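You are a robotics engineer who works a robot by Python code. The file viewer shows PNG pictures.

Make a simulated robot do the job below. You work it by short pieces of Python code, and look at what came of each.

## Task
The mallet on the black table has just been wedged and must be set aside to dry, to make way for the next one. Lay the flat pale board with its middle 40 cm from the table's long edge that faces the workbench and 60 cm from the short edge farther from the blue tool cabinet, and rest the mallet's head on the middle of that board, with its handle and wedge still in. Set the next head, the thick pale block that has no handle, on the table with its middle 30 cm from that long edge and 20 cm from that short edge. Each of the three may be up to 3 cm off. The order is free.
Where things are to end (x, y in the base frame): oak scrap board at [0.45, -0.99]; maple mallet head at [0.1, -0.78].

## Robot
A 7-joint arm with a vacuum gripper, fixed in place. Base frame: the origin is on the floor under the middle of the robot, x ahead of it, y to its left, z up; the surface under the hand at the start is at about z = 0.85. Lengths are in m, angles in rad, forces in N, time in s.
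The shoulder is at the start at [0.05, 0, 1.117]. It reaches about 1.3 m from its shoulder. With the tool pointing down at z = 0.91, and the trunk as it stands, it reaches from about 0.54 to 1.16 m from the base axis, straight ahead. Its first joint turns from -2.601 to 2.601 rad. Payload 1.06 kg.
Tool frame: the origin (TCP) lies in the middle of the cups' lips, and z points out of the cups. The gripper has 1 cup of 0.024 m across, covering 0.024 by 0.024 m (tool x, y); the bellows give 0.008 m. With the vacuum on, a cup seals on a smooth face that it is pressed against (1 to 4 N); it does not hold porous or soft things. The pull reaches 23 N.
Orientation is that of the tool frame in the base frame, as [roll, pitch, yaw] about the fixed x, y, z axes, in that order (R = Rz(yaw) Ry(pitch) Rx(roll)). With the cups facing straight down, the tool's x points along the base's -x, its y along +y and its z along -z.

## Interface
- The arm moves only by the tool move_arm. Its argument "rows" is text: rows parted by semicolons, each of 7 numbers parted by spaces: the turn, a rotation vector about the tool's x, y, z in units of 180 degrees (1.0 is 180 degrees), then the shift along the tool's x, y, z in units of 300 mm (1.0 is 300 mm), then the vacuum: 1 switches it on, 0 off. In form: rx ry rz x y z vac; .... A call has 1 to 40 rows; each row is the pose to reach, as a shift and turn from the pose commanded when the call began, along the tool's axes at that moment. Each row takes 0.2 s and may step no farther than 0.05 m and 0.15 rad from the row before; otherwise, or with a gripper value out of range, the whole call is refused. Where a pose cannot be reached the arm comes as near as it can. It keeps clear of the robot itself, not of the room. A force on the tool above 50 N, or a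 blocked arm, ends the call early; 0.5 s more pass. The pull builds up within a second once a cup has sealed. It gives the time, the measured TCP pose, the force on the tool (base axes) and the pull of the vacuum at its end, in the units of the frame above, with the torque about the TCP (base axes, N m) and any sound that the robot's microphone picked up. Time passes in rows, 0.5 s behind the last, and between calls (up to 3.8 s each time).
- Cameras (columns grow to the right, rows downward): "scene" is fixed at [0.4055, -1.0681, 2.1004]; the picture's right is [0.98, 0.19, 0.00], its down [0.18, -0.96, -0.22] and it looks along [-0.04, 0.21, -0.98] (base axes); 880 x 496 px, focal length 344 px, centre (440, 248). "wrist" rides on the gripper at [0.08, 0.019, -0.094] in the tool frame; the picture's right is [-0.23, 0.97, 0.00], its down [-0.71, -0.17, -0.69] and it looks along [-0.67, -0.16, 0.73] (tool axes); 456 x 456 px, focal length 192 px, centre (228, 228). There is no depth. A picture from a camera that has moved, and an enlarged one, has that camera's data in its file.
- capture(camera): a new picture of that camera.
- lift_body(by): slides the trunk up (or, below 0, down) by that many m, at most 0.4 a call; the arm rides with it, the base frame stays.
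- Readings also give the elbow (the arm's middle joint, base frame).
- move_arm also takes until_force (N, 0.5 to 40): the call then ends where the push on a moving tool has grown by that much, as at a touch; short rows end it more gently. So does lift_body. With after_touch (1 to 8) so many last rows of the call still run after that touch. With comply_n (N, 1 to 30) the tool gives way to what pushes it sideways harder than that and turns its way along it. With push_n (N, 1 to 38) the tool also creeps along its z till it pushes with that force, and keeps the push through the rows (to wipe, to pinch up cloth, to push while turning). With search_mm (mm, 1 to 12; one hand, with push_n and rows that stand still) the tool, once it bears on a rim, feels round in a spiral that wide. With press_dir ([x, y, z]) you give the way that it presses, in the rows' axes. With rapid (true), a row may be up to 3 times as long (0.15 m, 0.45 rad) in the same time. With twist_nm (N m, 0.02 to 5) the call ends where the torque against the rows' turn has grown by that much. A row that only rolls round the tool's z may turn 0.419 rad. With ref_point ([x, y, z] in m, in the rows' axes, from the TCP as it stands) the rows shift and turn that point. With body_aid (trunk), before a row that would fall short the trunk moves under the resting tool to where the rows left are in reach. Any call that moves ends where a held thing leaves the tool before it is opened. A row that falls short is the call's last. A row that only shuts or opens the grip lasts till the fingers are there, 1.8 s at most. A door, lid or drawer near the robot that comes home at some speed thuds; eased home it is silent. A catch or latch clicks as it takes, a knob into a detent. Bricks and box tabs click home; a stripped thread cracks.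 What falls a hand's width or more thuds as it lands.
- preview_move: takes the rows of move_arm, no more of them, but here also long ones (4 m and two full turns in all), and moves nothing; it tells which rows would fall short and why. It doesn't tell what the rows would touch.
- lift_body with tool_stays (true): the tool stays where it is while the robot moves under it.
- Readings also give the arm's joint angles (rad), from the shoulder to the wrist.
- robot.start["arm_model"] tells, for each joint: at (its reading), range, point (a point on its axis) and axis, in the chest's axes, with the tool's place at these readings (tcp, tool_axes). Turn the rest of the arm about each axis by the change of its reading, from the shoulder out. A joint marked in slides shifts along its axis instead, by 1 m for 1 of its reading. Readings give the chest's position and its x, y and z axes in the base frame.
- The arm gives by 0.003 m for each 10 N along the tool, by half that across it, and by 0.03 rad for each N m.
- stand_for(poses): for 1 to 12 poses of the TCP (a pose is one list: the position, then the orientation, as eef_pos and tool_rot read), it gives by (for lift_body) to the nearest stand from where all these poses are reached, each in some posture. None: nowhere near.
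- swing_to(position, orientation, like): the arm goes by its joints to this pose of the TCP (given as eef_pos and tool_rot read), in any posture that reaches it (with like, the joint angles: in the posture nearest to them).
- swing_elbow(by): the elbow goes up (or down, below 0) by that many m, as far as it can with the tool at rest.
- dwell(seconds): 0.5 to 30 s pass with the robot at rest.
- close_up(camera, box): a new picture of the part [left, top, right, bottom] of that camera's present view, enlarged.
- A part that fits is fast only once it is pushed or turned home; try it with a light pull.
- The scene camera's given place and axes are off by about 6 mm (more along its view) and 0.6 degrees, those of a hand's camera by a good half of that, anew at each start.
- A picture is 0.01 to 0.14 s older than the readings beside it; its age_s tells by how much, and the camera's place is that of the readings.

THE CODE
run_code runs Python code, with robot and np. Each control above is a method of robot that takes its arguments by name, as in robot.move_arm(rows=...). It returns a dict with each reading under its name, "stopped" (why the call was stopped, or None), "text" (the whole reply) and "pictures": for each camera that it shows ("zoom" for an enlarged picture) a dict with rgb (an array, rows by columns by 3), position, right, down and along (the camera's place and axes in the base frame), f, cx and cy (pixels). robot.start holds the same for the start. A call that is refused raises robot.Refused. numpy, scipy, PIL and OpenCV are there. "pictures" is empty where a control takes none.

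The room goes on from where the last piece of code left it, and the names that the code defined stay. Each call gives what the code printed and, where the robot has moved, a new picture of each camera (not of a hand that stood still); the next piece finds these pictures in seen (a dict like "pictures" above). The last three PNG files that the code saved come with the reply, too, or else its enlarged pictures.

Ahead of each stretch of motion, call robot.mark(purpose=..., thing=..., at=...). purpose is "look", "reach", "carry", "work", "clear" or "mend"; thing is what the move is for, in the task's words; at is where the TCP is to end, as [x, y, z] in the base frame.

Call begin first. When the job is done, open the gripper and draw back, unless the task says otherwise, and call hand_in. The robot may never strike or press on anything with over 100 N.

Request:
begin()

```text
The code runs in /workdir/runs/start0.
time: 0.0
eef_pos: [0.1227, -0.7134, 1.1275]
tool_rot: [3.141, 0.0, -3.141]
ft_force: [0.6, 0.0, -1.0]
moment: [0.04, 0.0, -0.01]
pull: 0.0
joint angles: [1.468, 1.847, 0.15, 0.115, 0.0, -1.847, -1.468]
elbow: [0.1158, -0.6197, 1.2954]
trunk travel left (down, up): [-0.612, 0.098]
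chest position: [-0.0009, -0.0001, 1.1179]
chest axes: [[1.0, 0.0002, 0.0001], [-0.0002, 1.0, 0.0001], [-0.0001, -0.0001, 1.0]]
at 0 s; pictures: scene, wrist
```

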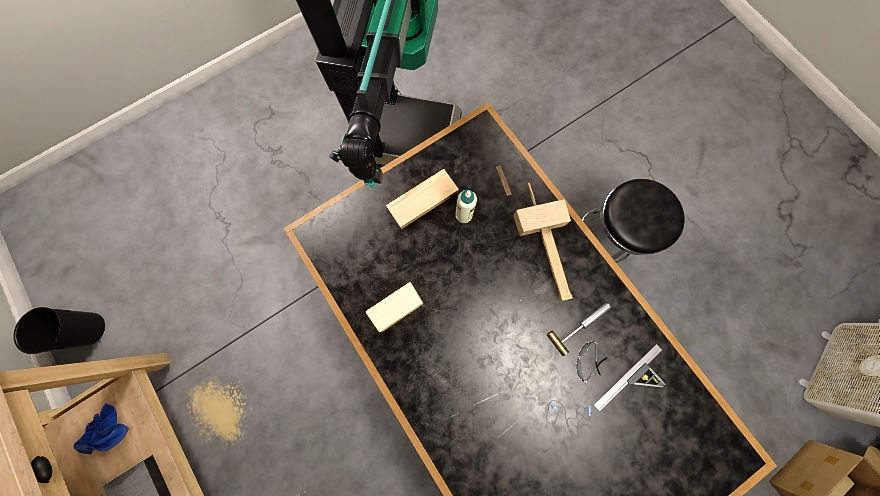

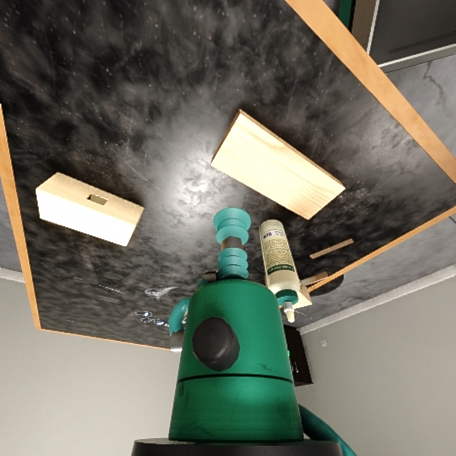

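```python
import numpy as np, json
from PIL import Image
s=robot.start
print(s.keys())
for k,v in s.items():
    if k!='pictures': print(k,v)
for c,p in s['pictures'].items():
    print(c,{k:v for k,v in p.items() if k!='rgb'})
z1=robot.close_up(camera='scene',box=[370,140,590,320])
z2=robot.close_up(camera='scene',box=[490,170,610,310])
z3=robot.close_up(camera='scene',box=[345,265,445,345])
for z in (z1,z2,z3):
    print(z['text']); print({k:(v if k!='rgb' else v.shape) for k,v in z['pictures']['zoom'].items()})
```

```text
dict_keys(['stopped', 'text', 'time', 'eef_pos', 'tool_rot', 'ft_force', 'moment', 'pull', 'joint angles', 'elbow', 'trunk travel left (down, up)', 'chest position', 'chest axes', 'pictures', 'arm_model'])
stopped None
text time: 0.0
eef_pos: [0.1227, -0.7134, 1.1275]
tool_rot: [3.141, 0.0, -3.141]
ft_force: [0.6, 0.0, -1.0]
moment: [0.04, 0.0, -0.01]
pull: 0.0
joint angles: [1.468, 1.847, 0.15, 0.115, 0.0, -1.847, -1.468]
elbow: [0.1158, -0.6197, 1.2954]
trunk travel left (down, up): [-0.612, 0.098]
chest position: [-0.0009, -0.0001, 1.1179]
chest axes: [[1.0, 0.0002, 0.0001], [-0.0002, 1.0, 0.0001], [-0.0001, -0.0001, 1.0]]
time 0.0
eef_pos [0.1227, -0.7134, 1.1275]
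tool_rot [3.141, 0.0, -3.141]
ft_force [0.6, 0.0, -1.0]
moment [0.04, 0.0, -0.01]
pull 0.0
joint angles [1.468, 1.847, 0.15, 0.115, 0.0, -1.847, -1.468]
elbow [0.1158, -0.6197, 1.2954]
trunk travel left (down, up) [-0.612, 0.098]
chest position [-0.0009, -0.0001, 1.1179]
chest axes [[1.0, 0.0002, 0.0001], [-0.0002, 1.0, 0.0001], [-0.0001, -0.0001, 1.0]]
arm_model {'at': [1.468, 1.84708, 0.14975, 0.11589, 0.0, -1.84708, -1.46817], 'range': [[-2.56563, 2.56563], [0.66323, 2.40855], [0.0, 0.31416], [0.0, 0.31416], [-2.86234, 2.86234], [-2.00713, 2.00713], [-3.00197, 3.00197]], 'point': [[0.0501, 0.0001, -0.1299], [0.0501, 0.0001, 0.0001], [0.1004, -0.4877, 0.1392], [0.1138, -0.6177, 0.1762], [0.1138, -0.6177, 0.1762], [0.1237, -0.7134, 0.2035], [0.1237, -0.7134, 0.1385]], 'axis': [[-0.0001, -0.0001, -1.0], [-0.9947, -0.1026, 0.0001], [0.0987, -0.957, 0.2729], [0.0987, -0.957, 0.2729], [0.0987, -0.957, 0.2729], [-0.9947, -0.1026, 0.0001], [-0.0001, -0.0001, -1.0]], 'slides': [False, False, True, True, False, False, False], 'tcp': [0.1237, -0.7134, 0.0105], 'tool_axes': [[-1.0, -0.0002, 0.0001], [-0.0002, 1.0, -0.0001], [-0.0001, -0.0001, -1.0]]}
scene {'position': array([ 0.4055, -1.0681,  2.1004]), 'right': array([0.9825, 0.186 , 0.    ]), 'down': array([ 0.1816, -0.959 , -0.2175]), 'along': array([-0.0405,  0.2137, -0.9761]), 'f': 344.1, 'cx': 440.0, 'cy': 248.0, 'age_s': 0.081}
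wrist {'position': array([ 0.0448, -0.694 ,  1.2201]), 'right': array([ 0.2352,  0.9719, -0.0011]), 'down': array([ 0.7078, -0.1705,  0.6854]), 'along': array([ 0.6661, -0.162 , -0.7281]), 'f': 192.1, 'cx': 228.0, 'cy': 228.0, 'age_s': 0.036}
2.76 times; it has an f, cx and cy of its own
{'position': array([ 0.4055, -1.0681,  2.1004]), 'right': array([0.9825, 0.186 , 0.    ]), 'down': array([ 0.1816, -0.959 , -0.2175]), 'along': array([-0.0405,  0.2137, -0.9761]), 'f': 948.3, 'cx': 329.8, 'cy': 297.6, 'age_s': 0.081, 'rgb': (496, 880, 3)}
3.54 times; it has an f, cx and cy of its own
{'position': array([ 0.4055, -1.0681,  2.1004]), 'right': array([0.9825, 0.186 , 0.    ]), 'down': array([ 0.1816, -0.959 , -0.2175]), 'along': array([-0.0405,  0.2137, -0.9761]), 'f': 1219.2, 'cx': 50.3, 'cy': 276.3, 'age_s': 0.081, 'rgb': (496, 880, 3)}
6.20 times; it has an f, cx and cy of its own
{'position': array([ 0.4055, -1.0681,  2.1004]), 'right': array([0.9825, 0.186 , 0.    ]), 'down': array([ 0.1816, -0.959 , -0.2175]), 'along': array([-0.0405,  0.2137, -0.9761]), 'f': 2133.7, 'cx': 719.0, 'cy': -105.4, 'age_s': 0.081, 'rgb': (496, 880, 3)}
at 0 s; pictures: 002_zoom.png, 003_zoom.png, 004_zoom.png
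```

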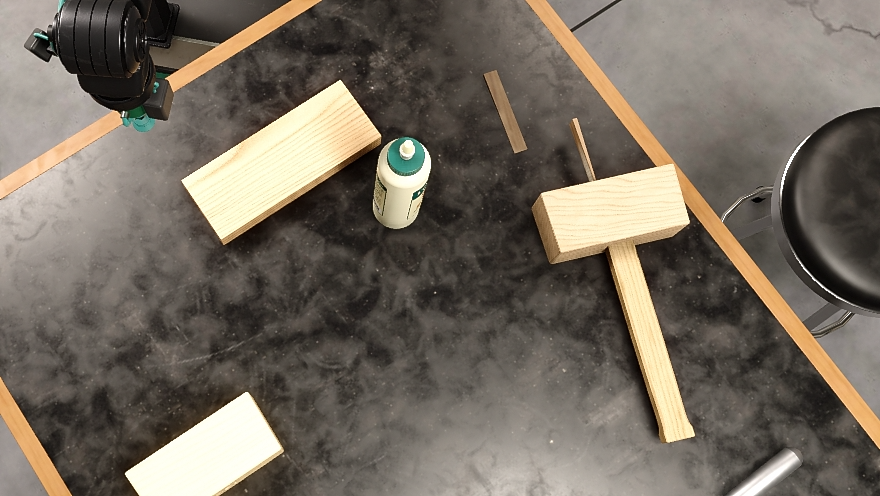

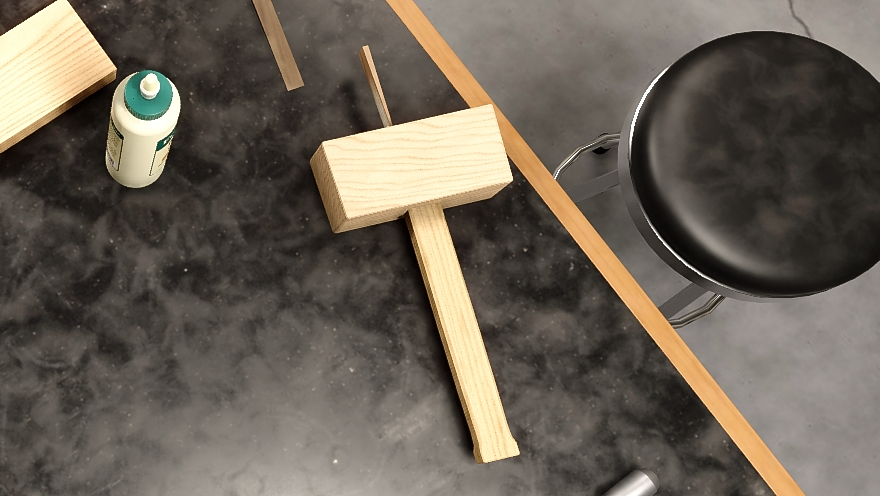

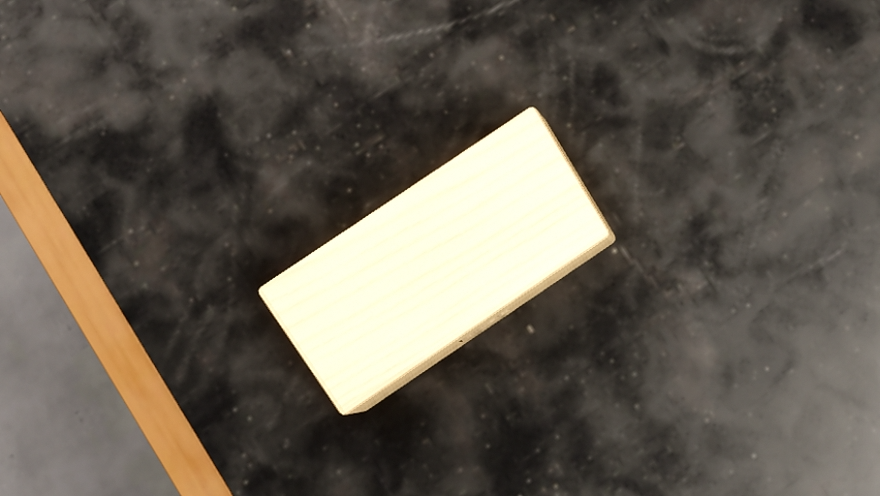

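```python
Z1,Z2,Z3=[z['pictures']['zoom'] for z in (z1,z2,z3)]
S0=s['pictures']['scene'];W0=s['pictures']['wrist']
def cu(cam,box):
    return robot.close_up(camera=cam,box=box)['pictures']['zoom']
Wa=cu('wrist',[200,90,360,250]);Wb=cu('wrist',[25,145,155,275]);Wc=cu('wrist',[245,205,375,335])
def ray(p,u,v):
    d=p['along']+p['right']*(u-p['cx'])/p['f']+p['down']*(v-p['cy'])/p['f']
    return np.array(p['position']),d/np.linalg.norm(d)
def onz(p,u,v,z):
    o,d=ray(p,u,v);return o+d*(z-o[2])/d[2]
def proj(p,X):
    q=np.array(X)-p['position'];a=q@p['along']
    return np.array([p['cx']+p['f']*(q@p['right'])/a,p['cy']+p['f']*(q@p['down'])/a])
def tri(*obs):
    A=np.zeros((3,3));b=np.zeros(3);L=[]
    for p,u,v in obs:
        o,d=ray(p,u,v);M=np.eye(3)-np.outer(d,d);A+=M;b+=M@o;L.append((M,o))
    X=np.linalg.solve(A,b)
    return X,[round(float(np.linalg.norm(M@(X-o))),4) for M,o in L]
np.set_printoptions(precision=4,suppress=True)
for uv in [(285,229),(488,102),(776,465),(443,495)]:
    print(uv,onz(S0,*uv,0.85))
```

```text
(285, 229) [-0.234  -0.8309  0.85  ]
(488, 102) [ 0.4331 -0.1534  0.85  ]
(776, 465) [ 1.5662 -1.3034  0.85  ]
(443, 495) [ 0.5142 -1.5905  0.85  ]
at 0 s; pictures: 005_zoom.png, 006_zoom.png, 007_zoom.png
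```

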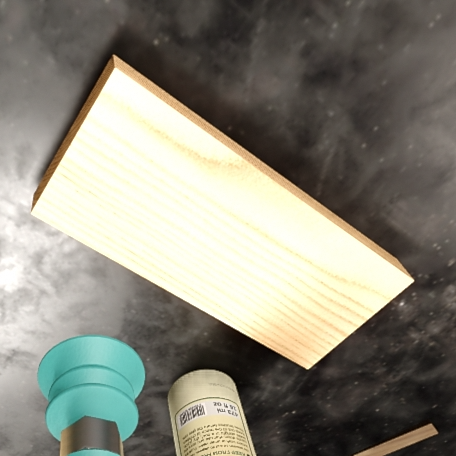

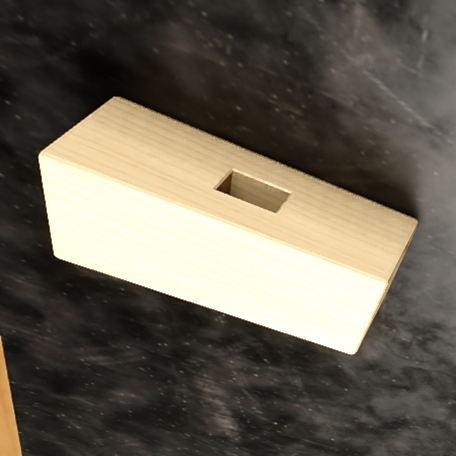

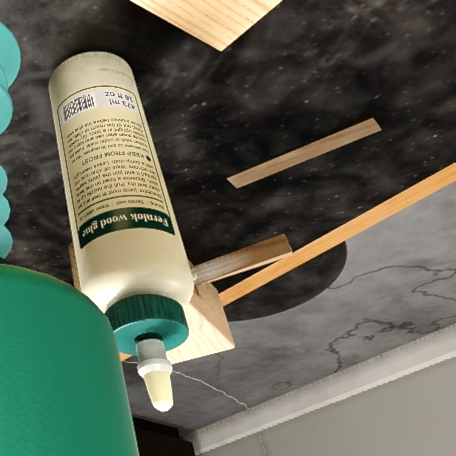

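```python
Zb=cu('scene',[378,160,468,236])
B=[]
for a,b in zip([(182,181),(340,80),(381,136),(223,240)],[(114,67),(414,279),(310,369),(31,211)]):
    X,e=tri((Z1,*a),(Wa,*b));print('board',X,e);B.append(X)
K=[]
for a,b in zip([(258,291),(533,105),(616,238),(343,416)],[(38,155),(388,283),(355,356),(53,258)]):
    X,e=tri((Z3,*a),(Wb,*b));print('block',X,e);K.append(X)
for a,b in zip([(484,74),(497,70),(527,150),(514,153)],[(373,118),(382,130),(237,188),(227,178)]):
    print('shim',tri((Z1,*a),(Wc,*b)))
print('bottle tip',tri((Z1,408,143),(Wc,163,410)))
print('table corner',tri((S0,776,465),(W0,203,352)))
print('mallet corner',tri((Z2,492,104),(Wc,234,347)))
print('mallet corner',tri((Z2,322,142),(Wc,191,308)))
print('wedge',tri((Z2,367,46),(Wc,292,252)))
for Q in (B,K):
    Q=np.array(Q);print(Q.mean(0),[np.linalg.norm(Q[i]-Q[(i+1)%4]) for i in range(4)])
Zm=cu('scene',[500,175,590,255]); Zh=cu('scene',[520,230,600,310])
```

```text
board [ 0.1253 -0.6877  0.8868] [0.0076, 0.0076]
board [ 0.3113 -0.4986  0.8717] [0.0078, 0.0078]
board [ 0.381  -0.571   0.8755] [0.0073, 0.0073]
board [ 0.1954 -0.7563  0.8802] [0.0077, 0.0077]
block [ 0.1478 -1.0748  0.9188] [0.0033, 0.0033]
block [ 0.2732 -0.9494  0.9166] [0.0051, 0.0051]
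block [ 0.3324 -1.0126  0.9125] [0.0056, 0.0056]
block [ 0.2075 -1.1312  0.9172] [0.0037, 0.0037]
shim (array([ 0.5096, -0.4406,  0.8479]), [0.0082, 0.0082])
shim (array([ 0.527 , -0.4307,  0.8476]), [0.008, 0.008])
shim (array([ 0.5856, -0.5407,  0.8436]), [0.0077, 0.0077])
shim (array([ 0.5681, -0.5497,  0.8443]), [0.0085, 0.0085])
bottle tip (array([ 0.4167, -0.6615,  1.0887]), [0.0073, 0.0073])
table corner (array([ 1.6235, -1.2932,  0.8012]), [0.0222, 0.0222])
mallet corner (array([ 0.7702, -0.5517,  0.9069]), [0.0088, 0.0088])
mallet corner (array([ 0.5994, -0.621 ,  0.9395]), [0.0068, 0.0068])
wedge (array([ 0.6401, -0.5006,  0.8828]), [0.0087, 0.0087])
[ 0.2533 -0.6284  0.8785] [np.float64(0.26566175988747975), np.float64(0.10052578054550254), np.float64(0.2623325842211474), np.float64(0.09827347091792375)]
[ 0.2402 -1.042   0.9163] [np.float64(0.17739881866810725), np.float64(0.0867172895571507), np.float64(0.1721971740990565), np.float64(0.08217121000003423)]
at 0 s; pictures: 008_zoom.png, 009_zoom.png, 010_zoom.png
```

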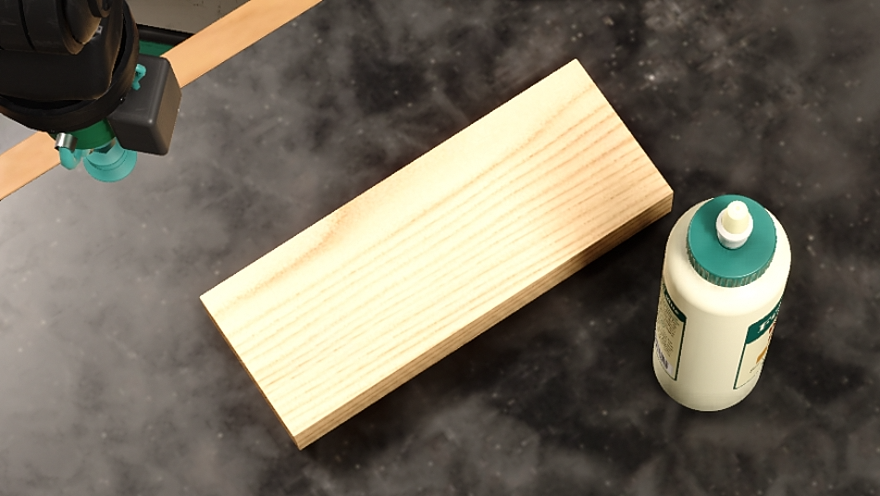

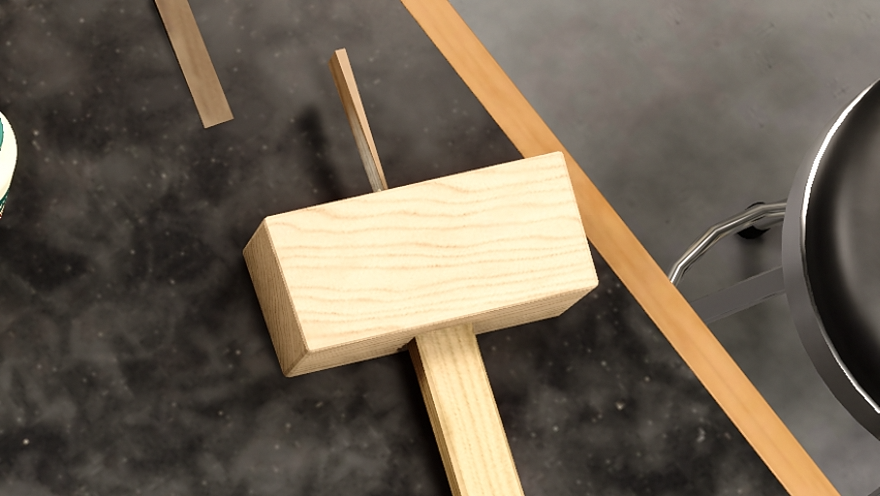

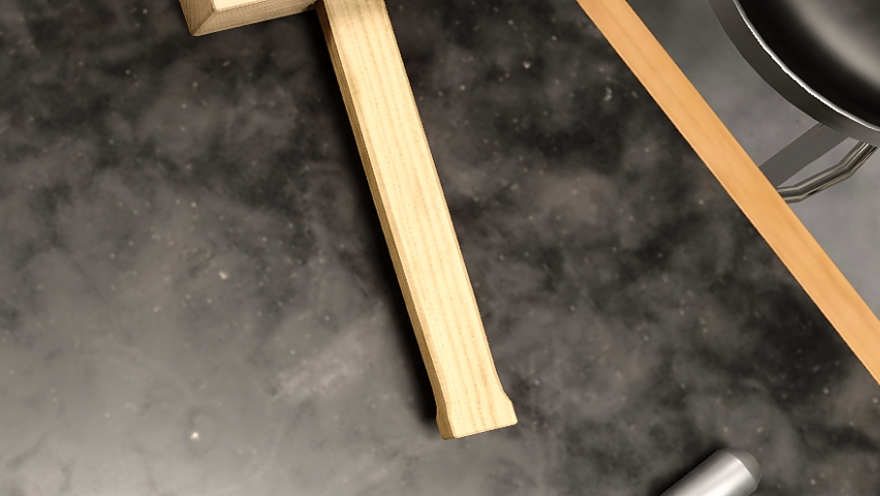

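```python
tcp=np.array(s['eef_pos'])
Zc=cu('scene',[350,160,395,200]); Wt=cu('wrist',[192,190,272,270])
print(proj(Zc,tcp),proj(Wt,tcp),Zc['f'],Wt['f'])
Wd=cu('wrist',[260,260,336,336])
```

```text
[405.0341 350.7996] [201.3463 171.6821] 4267.3 1095.1
at 0 s; pictures: 011_zoom.png, 012_zoom.png, 013_zoom.png
```

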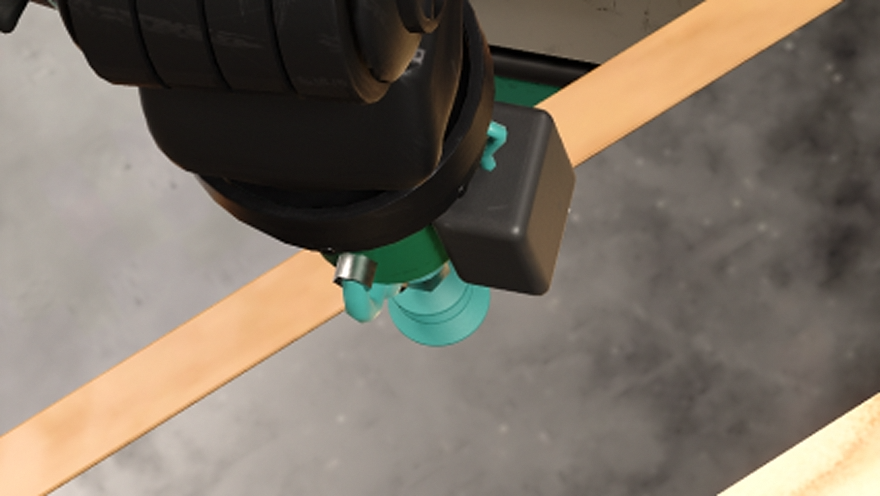

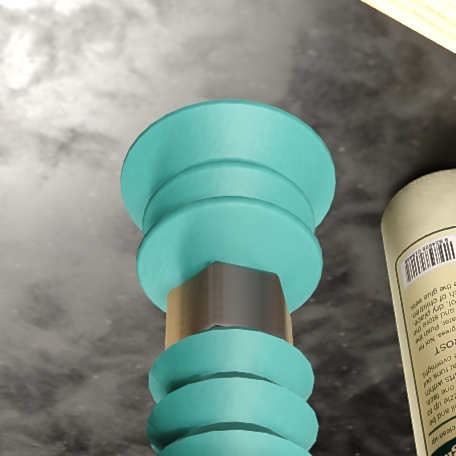

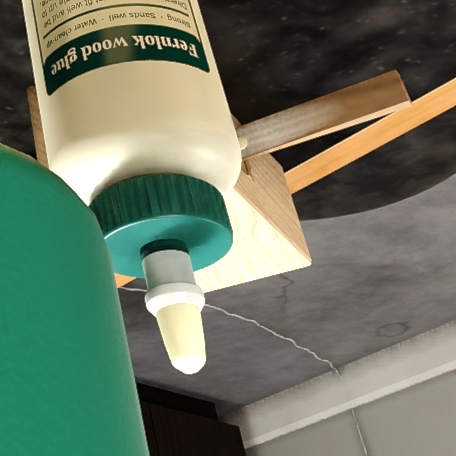

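```python
from scipy.optimize import least_squares
from scipy.spatial.transform import Rotation as Rot
def corr(p,c):
    # c: shift(3), rot(3) in camera axes
    R=np.column_stack([p['right'],p['down'],p['along']]);R2=R@Rot.from_rotvec(c[3:]).as_matrix()
    q=dict(p);q['position']=np.array(p['position'])+R@c[:3];q['right'],q['down'],q['along']=R2.T
    return q
def rect(x,y,z,th,L,W):
    u=np.array([np.cos(th),np.sin(th),0]);v=np.array([-np.sin(th),np.cos(th),0]);c=np.array([x,y,z])
    return [c-u*L/2+v*W/2,c+u*L/2+v*W/2,c+u*L/2-v*W/2,c-u*L/2-v*W/2]
Ta=cu('scene',[265,205,325,255]);Tb=cu('scene',[460,85,520,135]);Tc=cu('scene',[740,440,800,490])
```

```text
at 0 s; pictures: 014_zoom.png, 015_zoom.png, 016_zoom.png
```

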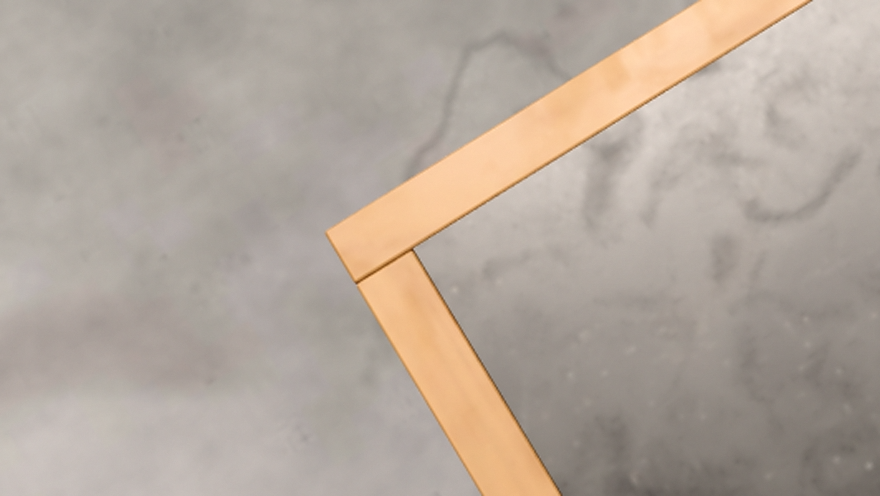

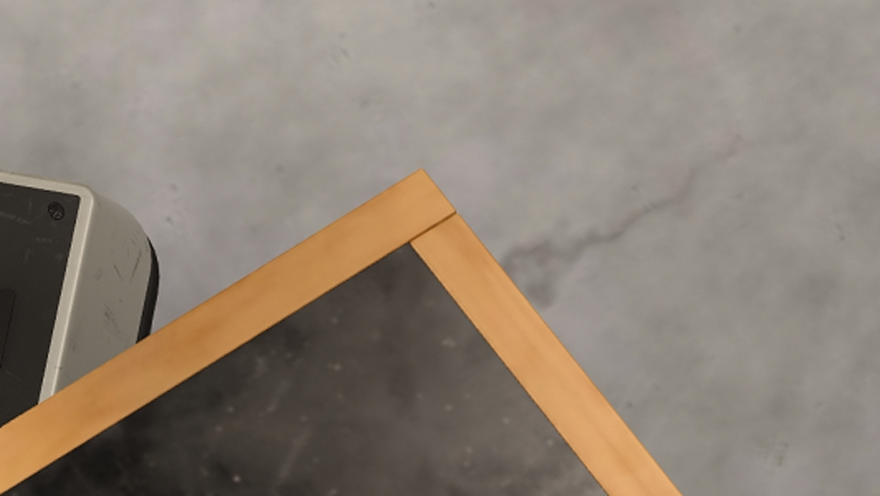

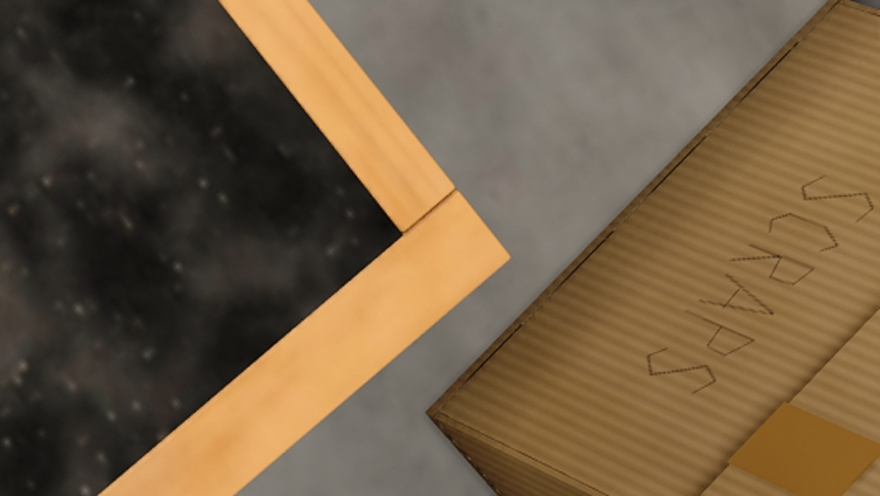

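```python
We=cu('wrist',[0,280,76,356]);Wf=cu('wrist',[380,150,456,226]);Wg=cu('wrist',[270,0,346,76])
```

```text
at 0 s; pictures: 017_zoom.png, 018_zoom.png, 019_zoom.png
```

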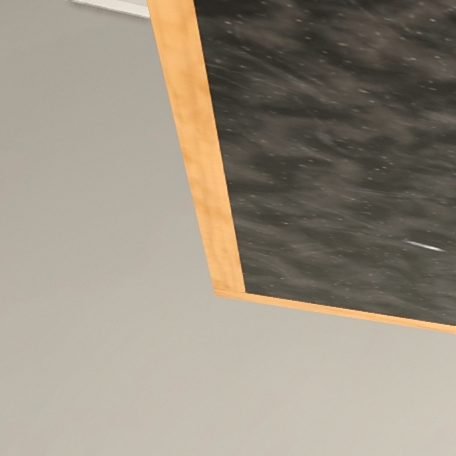

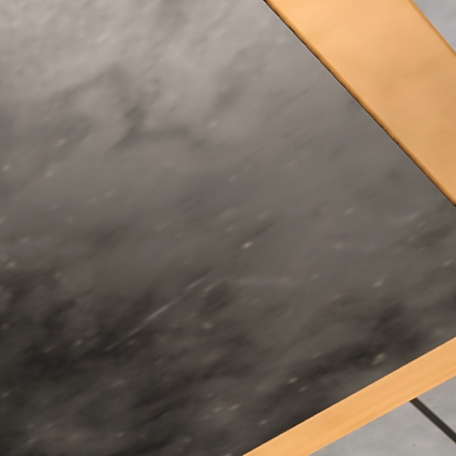

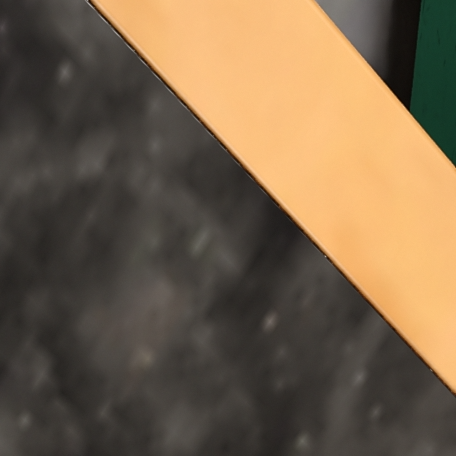

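```python
def r2(p,X,uv,sg=0.4):
    base=344.1 if p['rgb'].shape[1]==880 else 192.1
    return (proj(p,X)-np.array(uv))*base/p['f']/sg
def rl(p,A,Bq,uv,sg=0.4):
    base=344.1 if p['rgb'].shape[1]==880 else 192.1
    o,d=ray(p,*uv);n=np.cross(A-o,Bq-o);n/=np.linalg.norm(n)
    return np.array([n@d*base/sg])
def res(x,extra=None):
    cs,cw=x[:6],x[6:12];S=lambda p:corr(p,cs);W=lambda p:corr(p,cw)
    r=[cs/np.array([.006,.006,.01,.0105,.0105,.0105]),cw/np.array([.0035,.0035,.005,.006,.006,.006])]
    T=rect(*x[12:18]);Bd=rect(*x[18:24]);Bk=rect(*x[24:30]);M=rect(*x[30:36]);zt=x[14]
    dn=lambda P:np.array([P[0],P[1],zt])
    r+= [r2(S(Zc),tcp,(439,299)),r2(W(Wt),tcp,(228,180),1.0)]
    r+= [r2(S(Ta),T[0],(326,232)),r2(S(Tb),T[1],(422,168)),r2(S(Tc),T[2],(511,257)),r2(W(We),T[3],(214,295))]
    r+= [rl(W(We),T[0],T[3],(146,0)),rl(W(Wf),T[0],T[1],(411,0)),rl(W(Wf),T[1],T[2],(456,375)),rl(W(Wg),T[0],T[1],(317,0))]
    for P,a,b in zip(Bd,[(200,298),(576,58),(673,190),(294,437)],[(114,67),(414,279),(310,369),(31,211)]):
        r+=[r2(S(Zb),P,a),r2(W(Wa),P,b)]
    r+=[r2(S(Zb),dn(Bd[2]),(671,210)),r2(S(Zb),dn(Bd[3]),(302,451)),r2(W(Wa),dn(Bd[0]),(113,54))]
    for P,a,b in zip(Bk,[(257,291),(533,104),(617,238),(343,417)],[(38,155),(388,283),(355,356),(53,258)]):
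        r+=[r2(S(Z3),P,a,.6),r2(W(Wb),P,b,.6)]
    r+=[r2(W(Wb),dn(Bk[0]),(115,95),.6),r2(W(Wb),dn(Bk[1]),(419,219),.6)]
    for P,a in zip(M,[(265,217),(563,151),(599,286),(307,351)]):
        r+=[r2(S(Zm),P,a,.6)]
    r+=[r2(S(Zm),dn(M[0]),(242,251),.6),r2(S(Zm),dn(M[3]),(284,378),.6),r2(W(Wd),M[1],(312,265),.6)]
    r+=[r2(S(Zb),x[36:39],(737,209),.6),r2(W(Wd),x[36:39],(189,372),.6)]
    if extra: r+=extra(x,S,W)
    return np.concatenate(r)
x0=np.r_[np.zeros(12),[.66,-1.07,.85,.79,.95,1.6],[.25,-.63,.875,.79,.26,.1],[.24,-1.04,.916,.79,.175,.085],[.70,-.63,.916,.4,.175,.085],[.4167,-.66,1.088]]
sol=least_squares(res,x0);X=sol.x
cov=np.linalg.inv(sol.jac.T@sol.jac);sd=np.sqrt(np.diag(cov))
for n,i in zip(['cs','cw','table','board','block','mallet','bottle'],range(0,42,6)): print(n,X[i:i+6],sd[i:i+6])
print(sol.cost,np.round(sol.fun,1))
T=rect(*X[12:18]);u=(T[1]-T[0]);u/=np.linalg.norm(u);v=T[3]-T[0];v/=np.linalg.norm(v)
print(T[0]+.4*u+.6*v,T[0]+.3*u+.2*v)
```

```text
cs [ 0.0005  0.0013  0.0029 -0.0105 -0.0088 -0.0007] [0.0042 0.0033 0.0092 0.0025 0.0036 0.005 ]
cw [-0.0025 -0.0018 -0.0041 -0.0086 -0.0029 -0.0008] [0.0008 0.0007 0.0019 0.0028 0.0038 0.0038]
table [ 0.6541 -1.0815  0.8512  0.7831  0.946   1.603 ] [0.0064 0.0047 0.0034 0.005  0.0089 0.0159]
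board [ 0.2473 -0.6398  0.8799  0.7858  0.2595  0.0985] [0.0019 0.0013 0.0031 0.0055 0.0026 0.0011]
block [ 0.2372 -1.055   0.9155  0.7886  0.1782  0.0847] [0.0025 0.0033 0.0027 0.0078 0.0019 0.0015]
mallet [ 0.6915 -0.6386  0.9164  0.4137  0.1761  0.0826] [0.0056 0.0033 0.004  0.0103 0.0027 0.0019]
bottle [ 0.4108 -0.6709  1.0914] [0.0033 0.0019 0.002 ]
13.56533240024654 [ 0.1  0.2  0.3 -1.  -0.8 -0.1 -0.7 -0.5 -0.8 -1.4 -0.5 -0.1 -0.  -0.2
 -0.3 -0.1  0.1 -0.1 -0.   0.3 -0.  -0.1 -0.   0.5 -0.3  0.3  0.3 -0.1
  0.1  0.2  0.4 -0.3  0.3  0.4  0.5  0.5  0.1  0.3 -0.5 -1.1 -0.  -0.2
 -0.1  0.9  0.1 -0.4 -0.8 -0.5 -0.5 -0.   0.7 -0.2  0.7 -0.6 -0.2  0.6
 -1.1 -0.5  0.  -1.1  1.3  0.8 -0.2  1.4 -1.4 -0.3  1.1  0.1 -0.2 -0.2
  0.5 -0.1 -0.9  0.1  0.9 -0.3 -0.3  0.1  0.6 -0.2 -0.8  0.3 -0.1 -0.1
 -0.   0.1  0.   0. ]
[ 0.4603 -0.9902  0.8512] [ 0.1072 -0.7772  0.8512]
at 0 s; pictures: none, as the robot has not moved
```

```python
CS,CW=X[:6].copy(),X[6:12].copy()
Za=cu('scene',[290,0,450,200])
Za2=cu('scene',[320,80,410,190])
p=corr(Za,CS);p2=corr(Za2,CS)
ch=np.array(s['chest position'])
for P in s['arm_model']['point']: print(P,proj(p,ch+P),proj(p2,ch+P))
Sc=corr(S0,CS)
for n,uv in dict(hammer1=(548,333),hammer2=(566,354),hammer3=(608,306),glasses=(578,365),plug=(552,408),plug2=(590,410),cord=(546,415)).items(): print(n,onz(Sc,*uv,.86))
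ph=corr(Zh,CS)
for z in (.885,.895,.9):
    print(z,[onz(ph,*uv,z) for uv in [(454,438),(518,423),(449,410),(506,393),(335,0),(385,0)]])
```

```text
[0.0501, 0.0001, -0.1299] [523.2256  56.5327] [ 613.8847 -257.8832]
[0.0501, 0.0001, 0.0001] [512.7817 -22.4301] [ 594.8962 -401.4503]
[0.1004, -0.4877, 0.1392] [448.571  221.1314] [478.1507  41.3836]
[0.1138, -0.6177, 0.1762] [425.7016 307.9547] [436.5706 199.2424]
[0.1138, -0.6177, 0.1762] [425.7016 307.9547] [436.5706 199.2424]
[0.1237, -0.7134, 0.2035] [406.7013 380.1391] [402.025  330.4852]
[0.1237, -0.7134, 0.1385] [421.7141 409.2599] [429.3207 383.4314]
hammer1 [ 0.773  -1.0402  0.86  ]
hammer2 [ 0.8424 -1.0983  0.86  ]
hammer3 [ 0.9691 -0.9081  0.86  ]
glasses [ 0.8867 -1.1265  0.86  ]
plug [ 0.8164 -1.2794  0.86  ]
plug2 [ 0.9411 -1.2615  0.86  ]
cord [ 0.7995 -1.3047  0.86  ]
0.885 [array([ 0.8004, -0.9227,  0.885 ]), array([ 0.8346, -0.9077,  0.885 ]), array([ 0.7958, -0.9077,  0.885 ]), array([ 0.8262, -0.8922,  0.885 ]), array([ 0.7026, -0.6828,  0.885 ]), array([ 0.7313, -0.6774,  0.885 ])]
0.895 [array([ 0.7972, -0.9239,  0.895 ]), array([ 0.8311, -0.909 ,  0.895 ]), array([ 0.7926, -0.909 ,  0.895 ]), array([ 0.8227, -0.8937,  0.895 ]), array([ 0.7001, -0.686 ,  0.895 ]), array([ 0.7286, -0.6806,  0.895 ])]
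0.9 [array([ 0.7955, -0.9245,  0.9   ]), array([ 0.8293, -0.9097,  0.9   ]), array([ 0.791 , -0.9097,  0.9   ]), array([ 0.821 , -0.8944,  0.9   ]), array([ 0.6989, -0.6876,  0.9   ]), array([ 0.7272, -0.6822,  0.9   ])]
at 0 s; pictures: 020_zoom.png, 021_zoom.png
```

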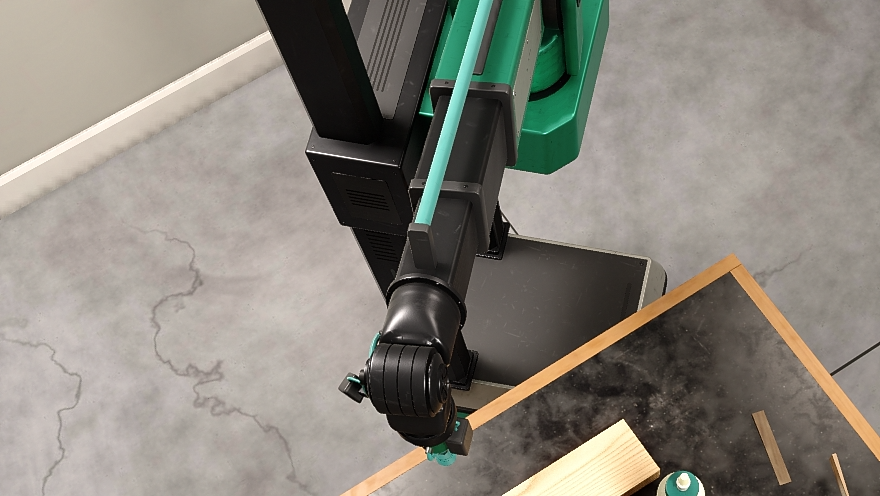

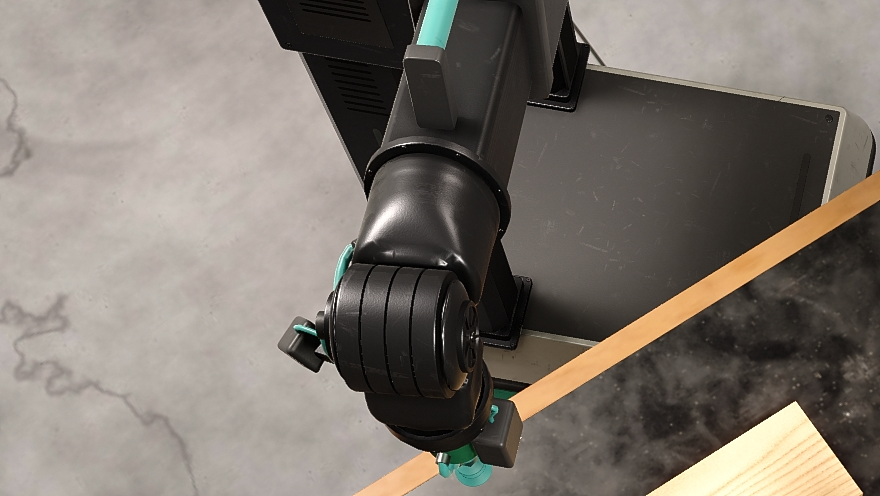

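```python
from scipy.special import comb
last=s
def Rdown(yaw): return Rot.from_euler('xyz',[np.pi,0,np.pi+yaw])
def bez(P,n=400):
    P=np.array(P,float);k=len(P)-1;t=np.linspace(0,1,n)[:,None]
    return sum(comb(k,i)*t**i*(1-t)**(k-i)*P[i] for i in range(k+1))
def timed(C,vmax,ramp=0.6):
    d=np.r_[0,np.cumsum(np.linalg.norm(np.diff(C,axis=0),axis=1))];L=d[-1]
    Tt=max(L/vmax+ramp,2*ramp);n=int(np.ceil(Tt/0.2));Tt=n*0.2
    t=np.linspace(0,Tt,2001);w=np.clip(np.minimum(t,Tt-t)/ramp,0,1);v=0.5-0.5*np.cos(np.pi*w)
    sN=np.cumsum(v);sN/=sN[-1];f=np.interp(np.arange(1,n+1)*0.2,t,sN)
    return np.column_stack([np.interp(f*L,d,C[:,i]) for i in range(3)]),f
def mkrows(P,Rs,vac,p0=None,R0=None):
    p0=np.array(last['eef_pos']) if p0 is None else p0
    R0=Rot.from_euler('xyz',last['tool_rot']) if R0 is None else R0
    vac=[vac]*len(P) if np.isscalar(vac) else vac
    out=[]
    for p,R,vv in zip(P,Rs,vac):
        rv=(R0.inv()*R).as_rotvec()/np.pi;sh=R0.inv().apply(np.array(p)-p0)/0.3
        out.append(' '.join('%.5f'%a for a in np.r_[rv,sh])+' %d'%vv)
    return '; '.join(out)
def go(rows,**kw):
    global last
    last=robot.move_arm(rows=rows,**kw);print(last['text']);print('stopped:',last['stopped']);return last
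here=lambda:np.array(last['eef_pos'])
gb=np.array([0.2473,-0.6398,0.880])
P,f=timed(bez([here(),gb+[0,0,.17],gb+[0,0,.016]]),0.2)
rows=mkrows(P,[Rdown(0)]*len(P),0)
pv=robot.preview_move(rows=rows);print(pv['text'])
print(robot.stand_for(poses=[list(p)+[np.pi,0,np.pi] for p in [gb,[.452,-.99,.88],[.702,-.662,.916],[.47,-1.01,.945],[.47,-1.01,1.05],[.237,-1.055,.915],[.1,-.78,.915]]])['text'])
robot.mark(purpose='reach',thing='flat pale board',at=gb.tolist())
go(rows,) ;
```

```text
every row is in reach
by: None
time: 2.6
eef_pos: [0.248, -0.6412, 0.8921]
tool_rot: [3.141, 0.0, -3.141]
ft_force: [-0.6, -0.1, -0.3]
moment: [-0.01, 0.01, 0.0]
pull: 0.1
joint angles: [1.272, 1.525, 0.112, 0.08, 0.0, -1.525, -1.272]
elbow: [0.2186, -0.5452, 1.0918]
joints allow a turn about the tool's z of: [4.189, -1.745]
trunk travel left (down, up): [-0.612, 0.098]
chest position: [-0.0009, -0.0, 1.1179]
chest axes: [[1.0, 0.0, 0.0001], [0.0, 1.0, 0.0], [-0.0001, 0.0, 1.0]]
stopped: None
at 3 s; pictures: scene, wrist
```

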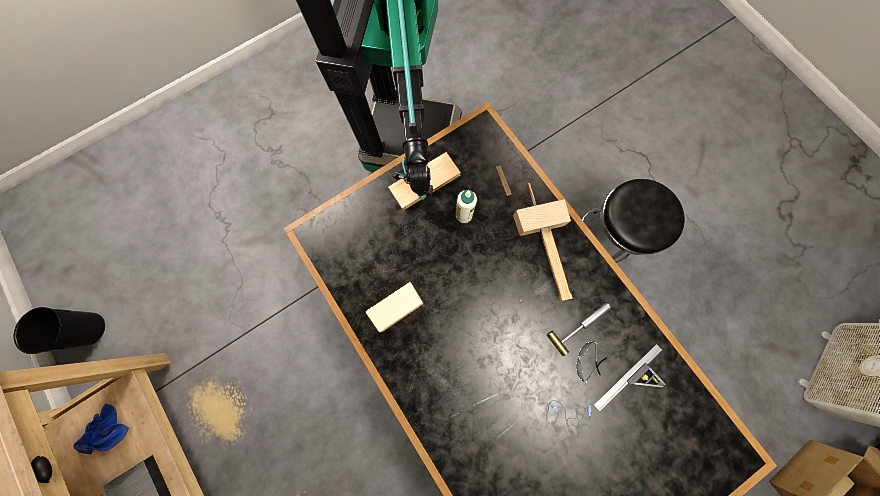

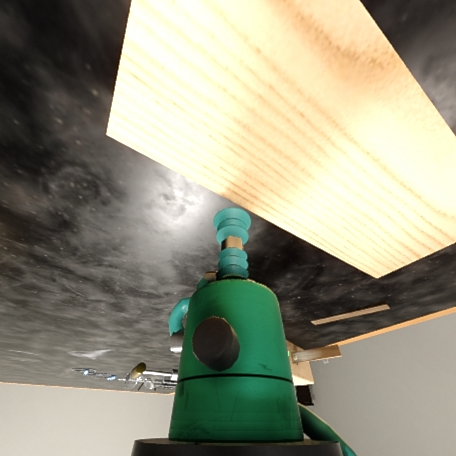

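```python
W1=seen['wrist'];S1=seen['scene']
Zb2=cu('scene',[378,143,468,219])
W1b=robot.capture(camera='wrist');print(W1b['text']);W1b=W1b['pictures']['wrist'];print(W1b['position'],W1['position'])
Wh=cu('wrist',[70,96,146,172]);Wi=cu('wrist',[340,240,416,316])
for p in [gb,[.452,-.99,.88],[.702,-.662,.916],[.47,-1.01,.945],[.47,-1.01,1.05],[.46,-1.0,1.0],[.237,-1.055,.915],[.1,-.78,.915]]:
    print(p,robot.stand_for(poses=[list(p)+[np.pi,0,np.pi]])['text'],'|',robot.preview_move(rows=mkrows([p],[Rdown(0)],0))['text'])
```

```text
taken
[ 0.1671 -0.6226  0.9864] [ 0.1671 -0.6226  0.9864]
[ 0.2473 -0.6398  0.88  ] by: 0.0 | every row is in reach
[0.452, -0.99, 0.88] by: None | every row is in reach
[0.702, -0.662, 0.916] by: 0.0 | every row is in reach
[0.47, -1.01, 0.945] by: None | every row is in reach
[0.47, -1.01, 1.05] by: None | every row is in reach
[0.46, -1.0, 1.0] by: None | every row is in reach
[0.237, -1.055, 0.915] by: None | every row is in reach
[0.1, -0.78, 0.915] by: 0.0 | every row is in reach
at 3 s; pictures: scene, wrist, 026_zoom.png, 028_zoom.png, 029_zoom.png
```

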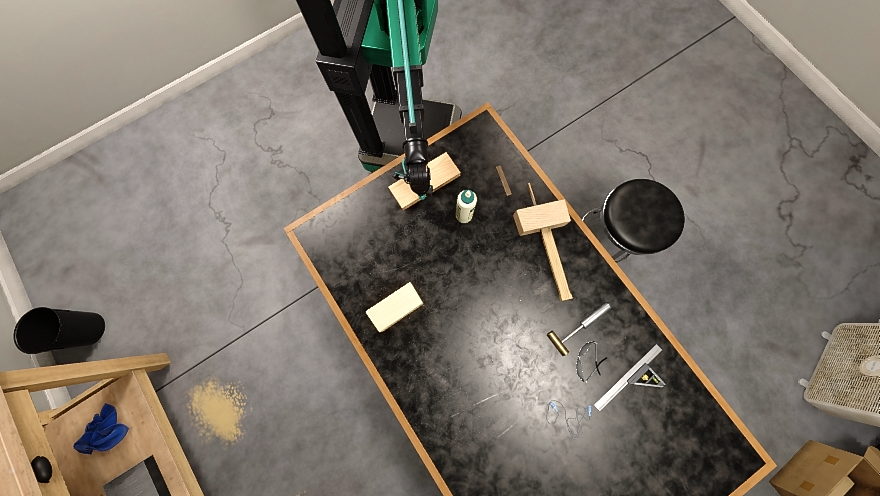

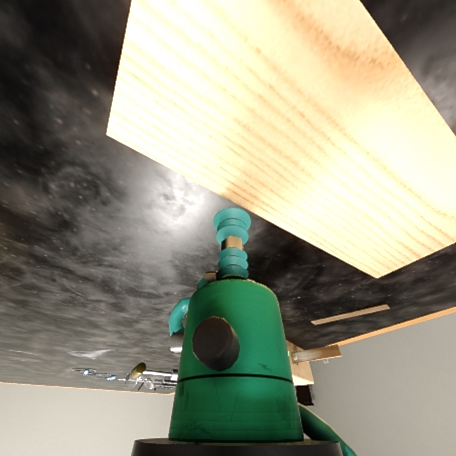

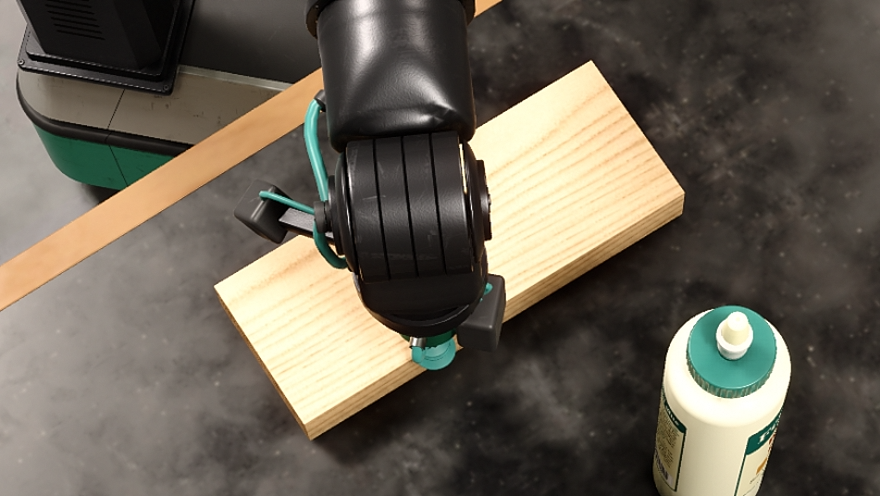

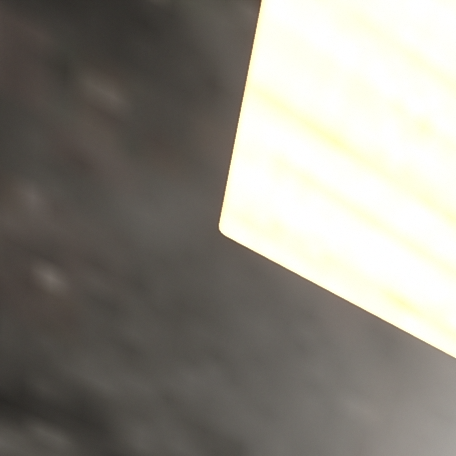

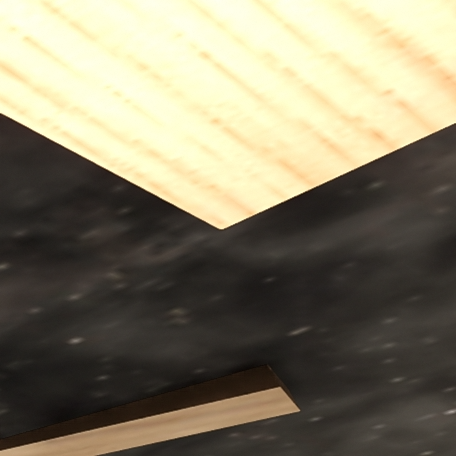

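```python
pS=corr(Zb2,CS)
Q=np.array([onz(pS,*uv,.880) for uv in [(214,286),(591,60),(685,193),(304,427)]]);print(Q,Q.mean(0),np.arctan2(*(Q[1]+Q[2]-Q[0]-Q[3])[[1,0]]))
print(tri((pS,304,427),(corr(Wh,CW),218,232)),tri((pS,685,193),(corr(Wi,CW),222,231)))
print(onz(corr(Wh,CW),218,232,.88),onz(corr(Wi,CW),222,231,.88))
print(proj(pS,here()))
print(proj(corr(W1,CW),here()), proj(corr(W0,CW),tcp))
print(W1['position']-here(),W0['position']-tcp)
```

```text
[[ 0.1121 -0.6225  0.88  ]
 [ 0.2995 -0.4434  0.88  ]
 [ 0.3686 -0.5158  0.88  ]
 [ 0.1811 -0.6962  0.88  ]] [ 0.2403 -0.5695  0.88  ] 0.7642825983827087
(array([ 0.1811, -0.696 ,  0.8795]), [0.0001, 0.0001]) (array([ 0.3687, -0.5162,  0.8808]), [0.0, 0.0])
[ 0.1811 -0.6956  0.88  ] [ 0.3702 -0.5154  0.88  ]
[437.2452 350.1982]
[233.6261 222.6776] [231.7481 221.4867]
[-0.0809  0.0186  0.0943] [-0.0779  0.0194  0.0926]
at 3 s; pictures: none, as the robot has not moved
```

```python
gb=np.array([0.2403,-0.5695,0.880])
robot.mark(purpose='reach',thing='flat pale board',at=gb.tolist())
P,f=timed(bez([here(),here()+[0,0.01,.02],gb+[0,0,.04],gb+[0,0,.013]]),0.15,0.5)
r=go(mkrows(P,[Rdown(0)]*len(P),0))
print(r['pictures'].keys())
```

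```text
time: 4.1
eef_pos: [0.2404, -0.5681, 0.8952]
tool_rot: [3.141, 0.0, -3.141]
ft_force: [-0.4, -0.1, -0.4]
moment: [0.0, 0.02, 0.01]
pull: 0.0
joint angles: [1.25, 1.522, 0.075, 0.044, 0.0, -1.522, -1.25]
elbow: [0.2088, -0.471, 1.0939]
joints allow a turn about the tool's z of: [4.189, -1.745]
trunk travel left (down, up): [-0.612, 0.098]
chest position: [-0.0009, -0.0001, 1.1179]
chest axes: [[1.0, 0.0, 0.0], [0.0, 1.0, 0.0], [0.0, 0.0, 1.0]]
stopped: None
dict_keys([])
at 4 s; pictures: scene, wrist
```

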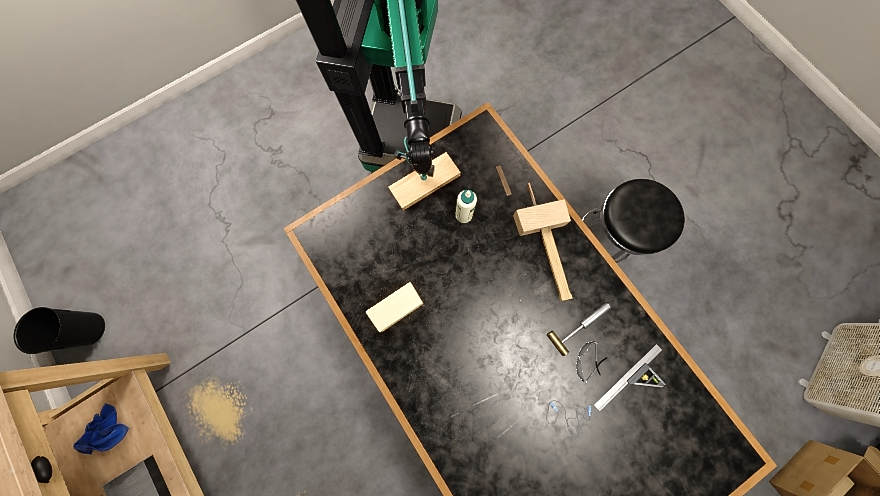

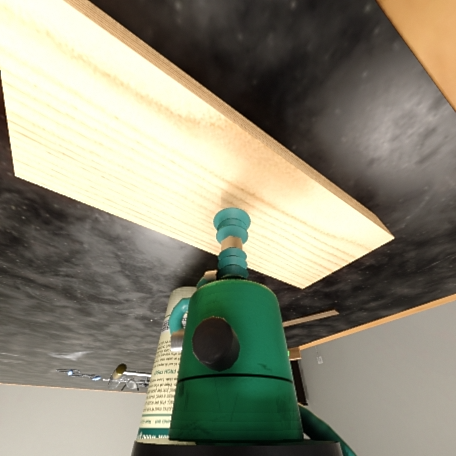

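```python
def touch(target,vac,force,yaw=0,step=0.004):
    p0=here();target=np.array(target);n=int(np.ceil((p0[2]-target[2])/step))
    t=np.arange(1,n+1)/n;P=p0+(target-p0)*np.column_stack([np.clip(t*3,0,1),np.clip(t*3,0,1),t])
    R0=Rdown(yaw)
    return go(mkrows(P,[R0]*n,vac,R0=R0),until_force=force)
r=touch([gb[0],gb[1],0.870],1,3)
```

```text
time: 5.8
eef_pos: [0.2396, -0.5697, 0.8808]
tool_rot: [3.141, 0.0, -3.141]
ft_force: [-0.2, 0.1, -0.5]
moment: [-0.01, -0.01, 0.01]
pull: 22.9
joint angles: [1.248, 1.499, 0.077, 0.045, 0.0, -1.499, -1.25]
elbow: [0.2087, -0.4763, 1.0789]
joints allow a turn about the tool's z of: [4.189, -1.745]
trunk travel left (down, up): [-0.612, 0.098]
chest position: [-0.0008, -0.0002, 1.1179]
chest axes: [[1.0, 0.0, 0.0], [0.0, 1.0, 0.0002], [0.0, -0.0002, 1.0]]
stopped in row 6: the force on the tool changed by as much as was asked; the commanded pose now lies on the row's line, as far along as the tool got
stopped: stopped in row 6: the force on the tool changed by as much as was asked; the commanded pose now lies on the row's line, as far along as the tool got
at 6 s; pictures: scene, wrist
```

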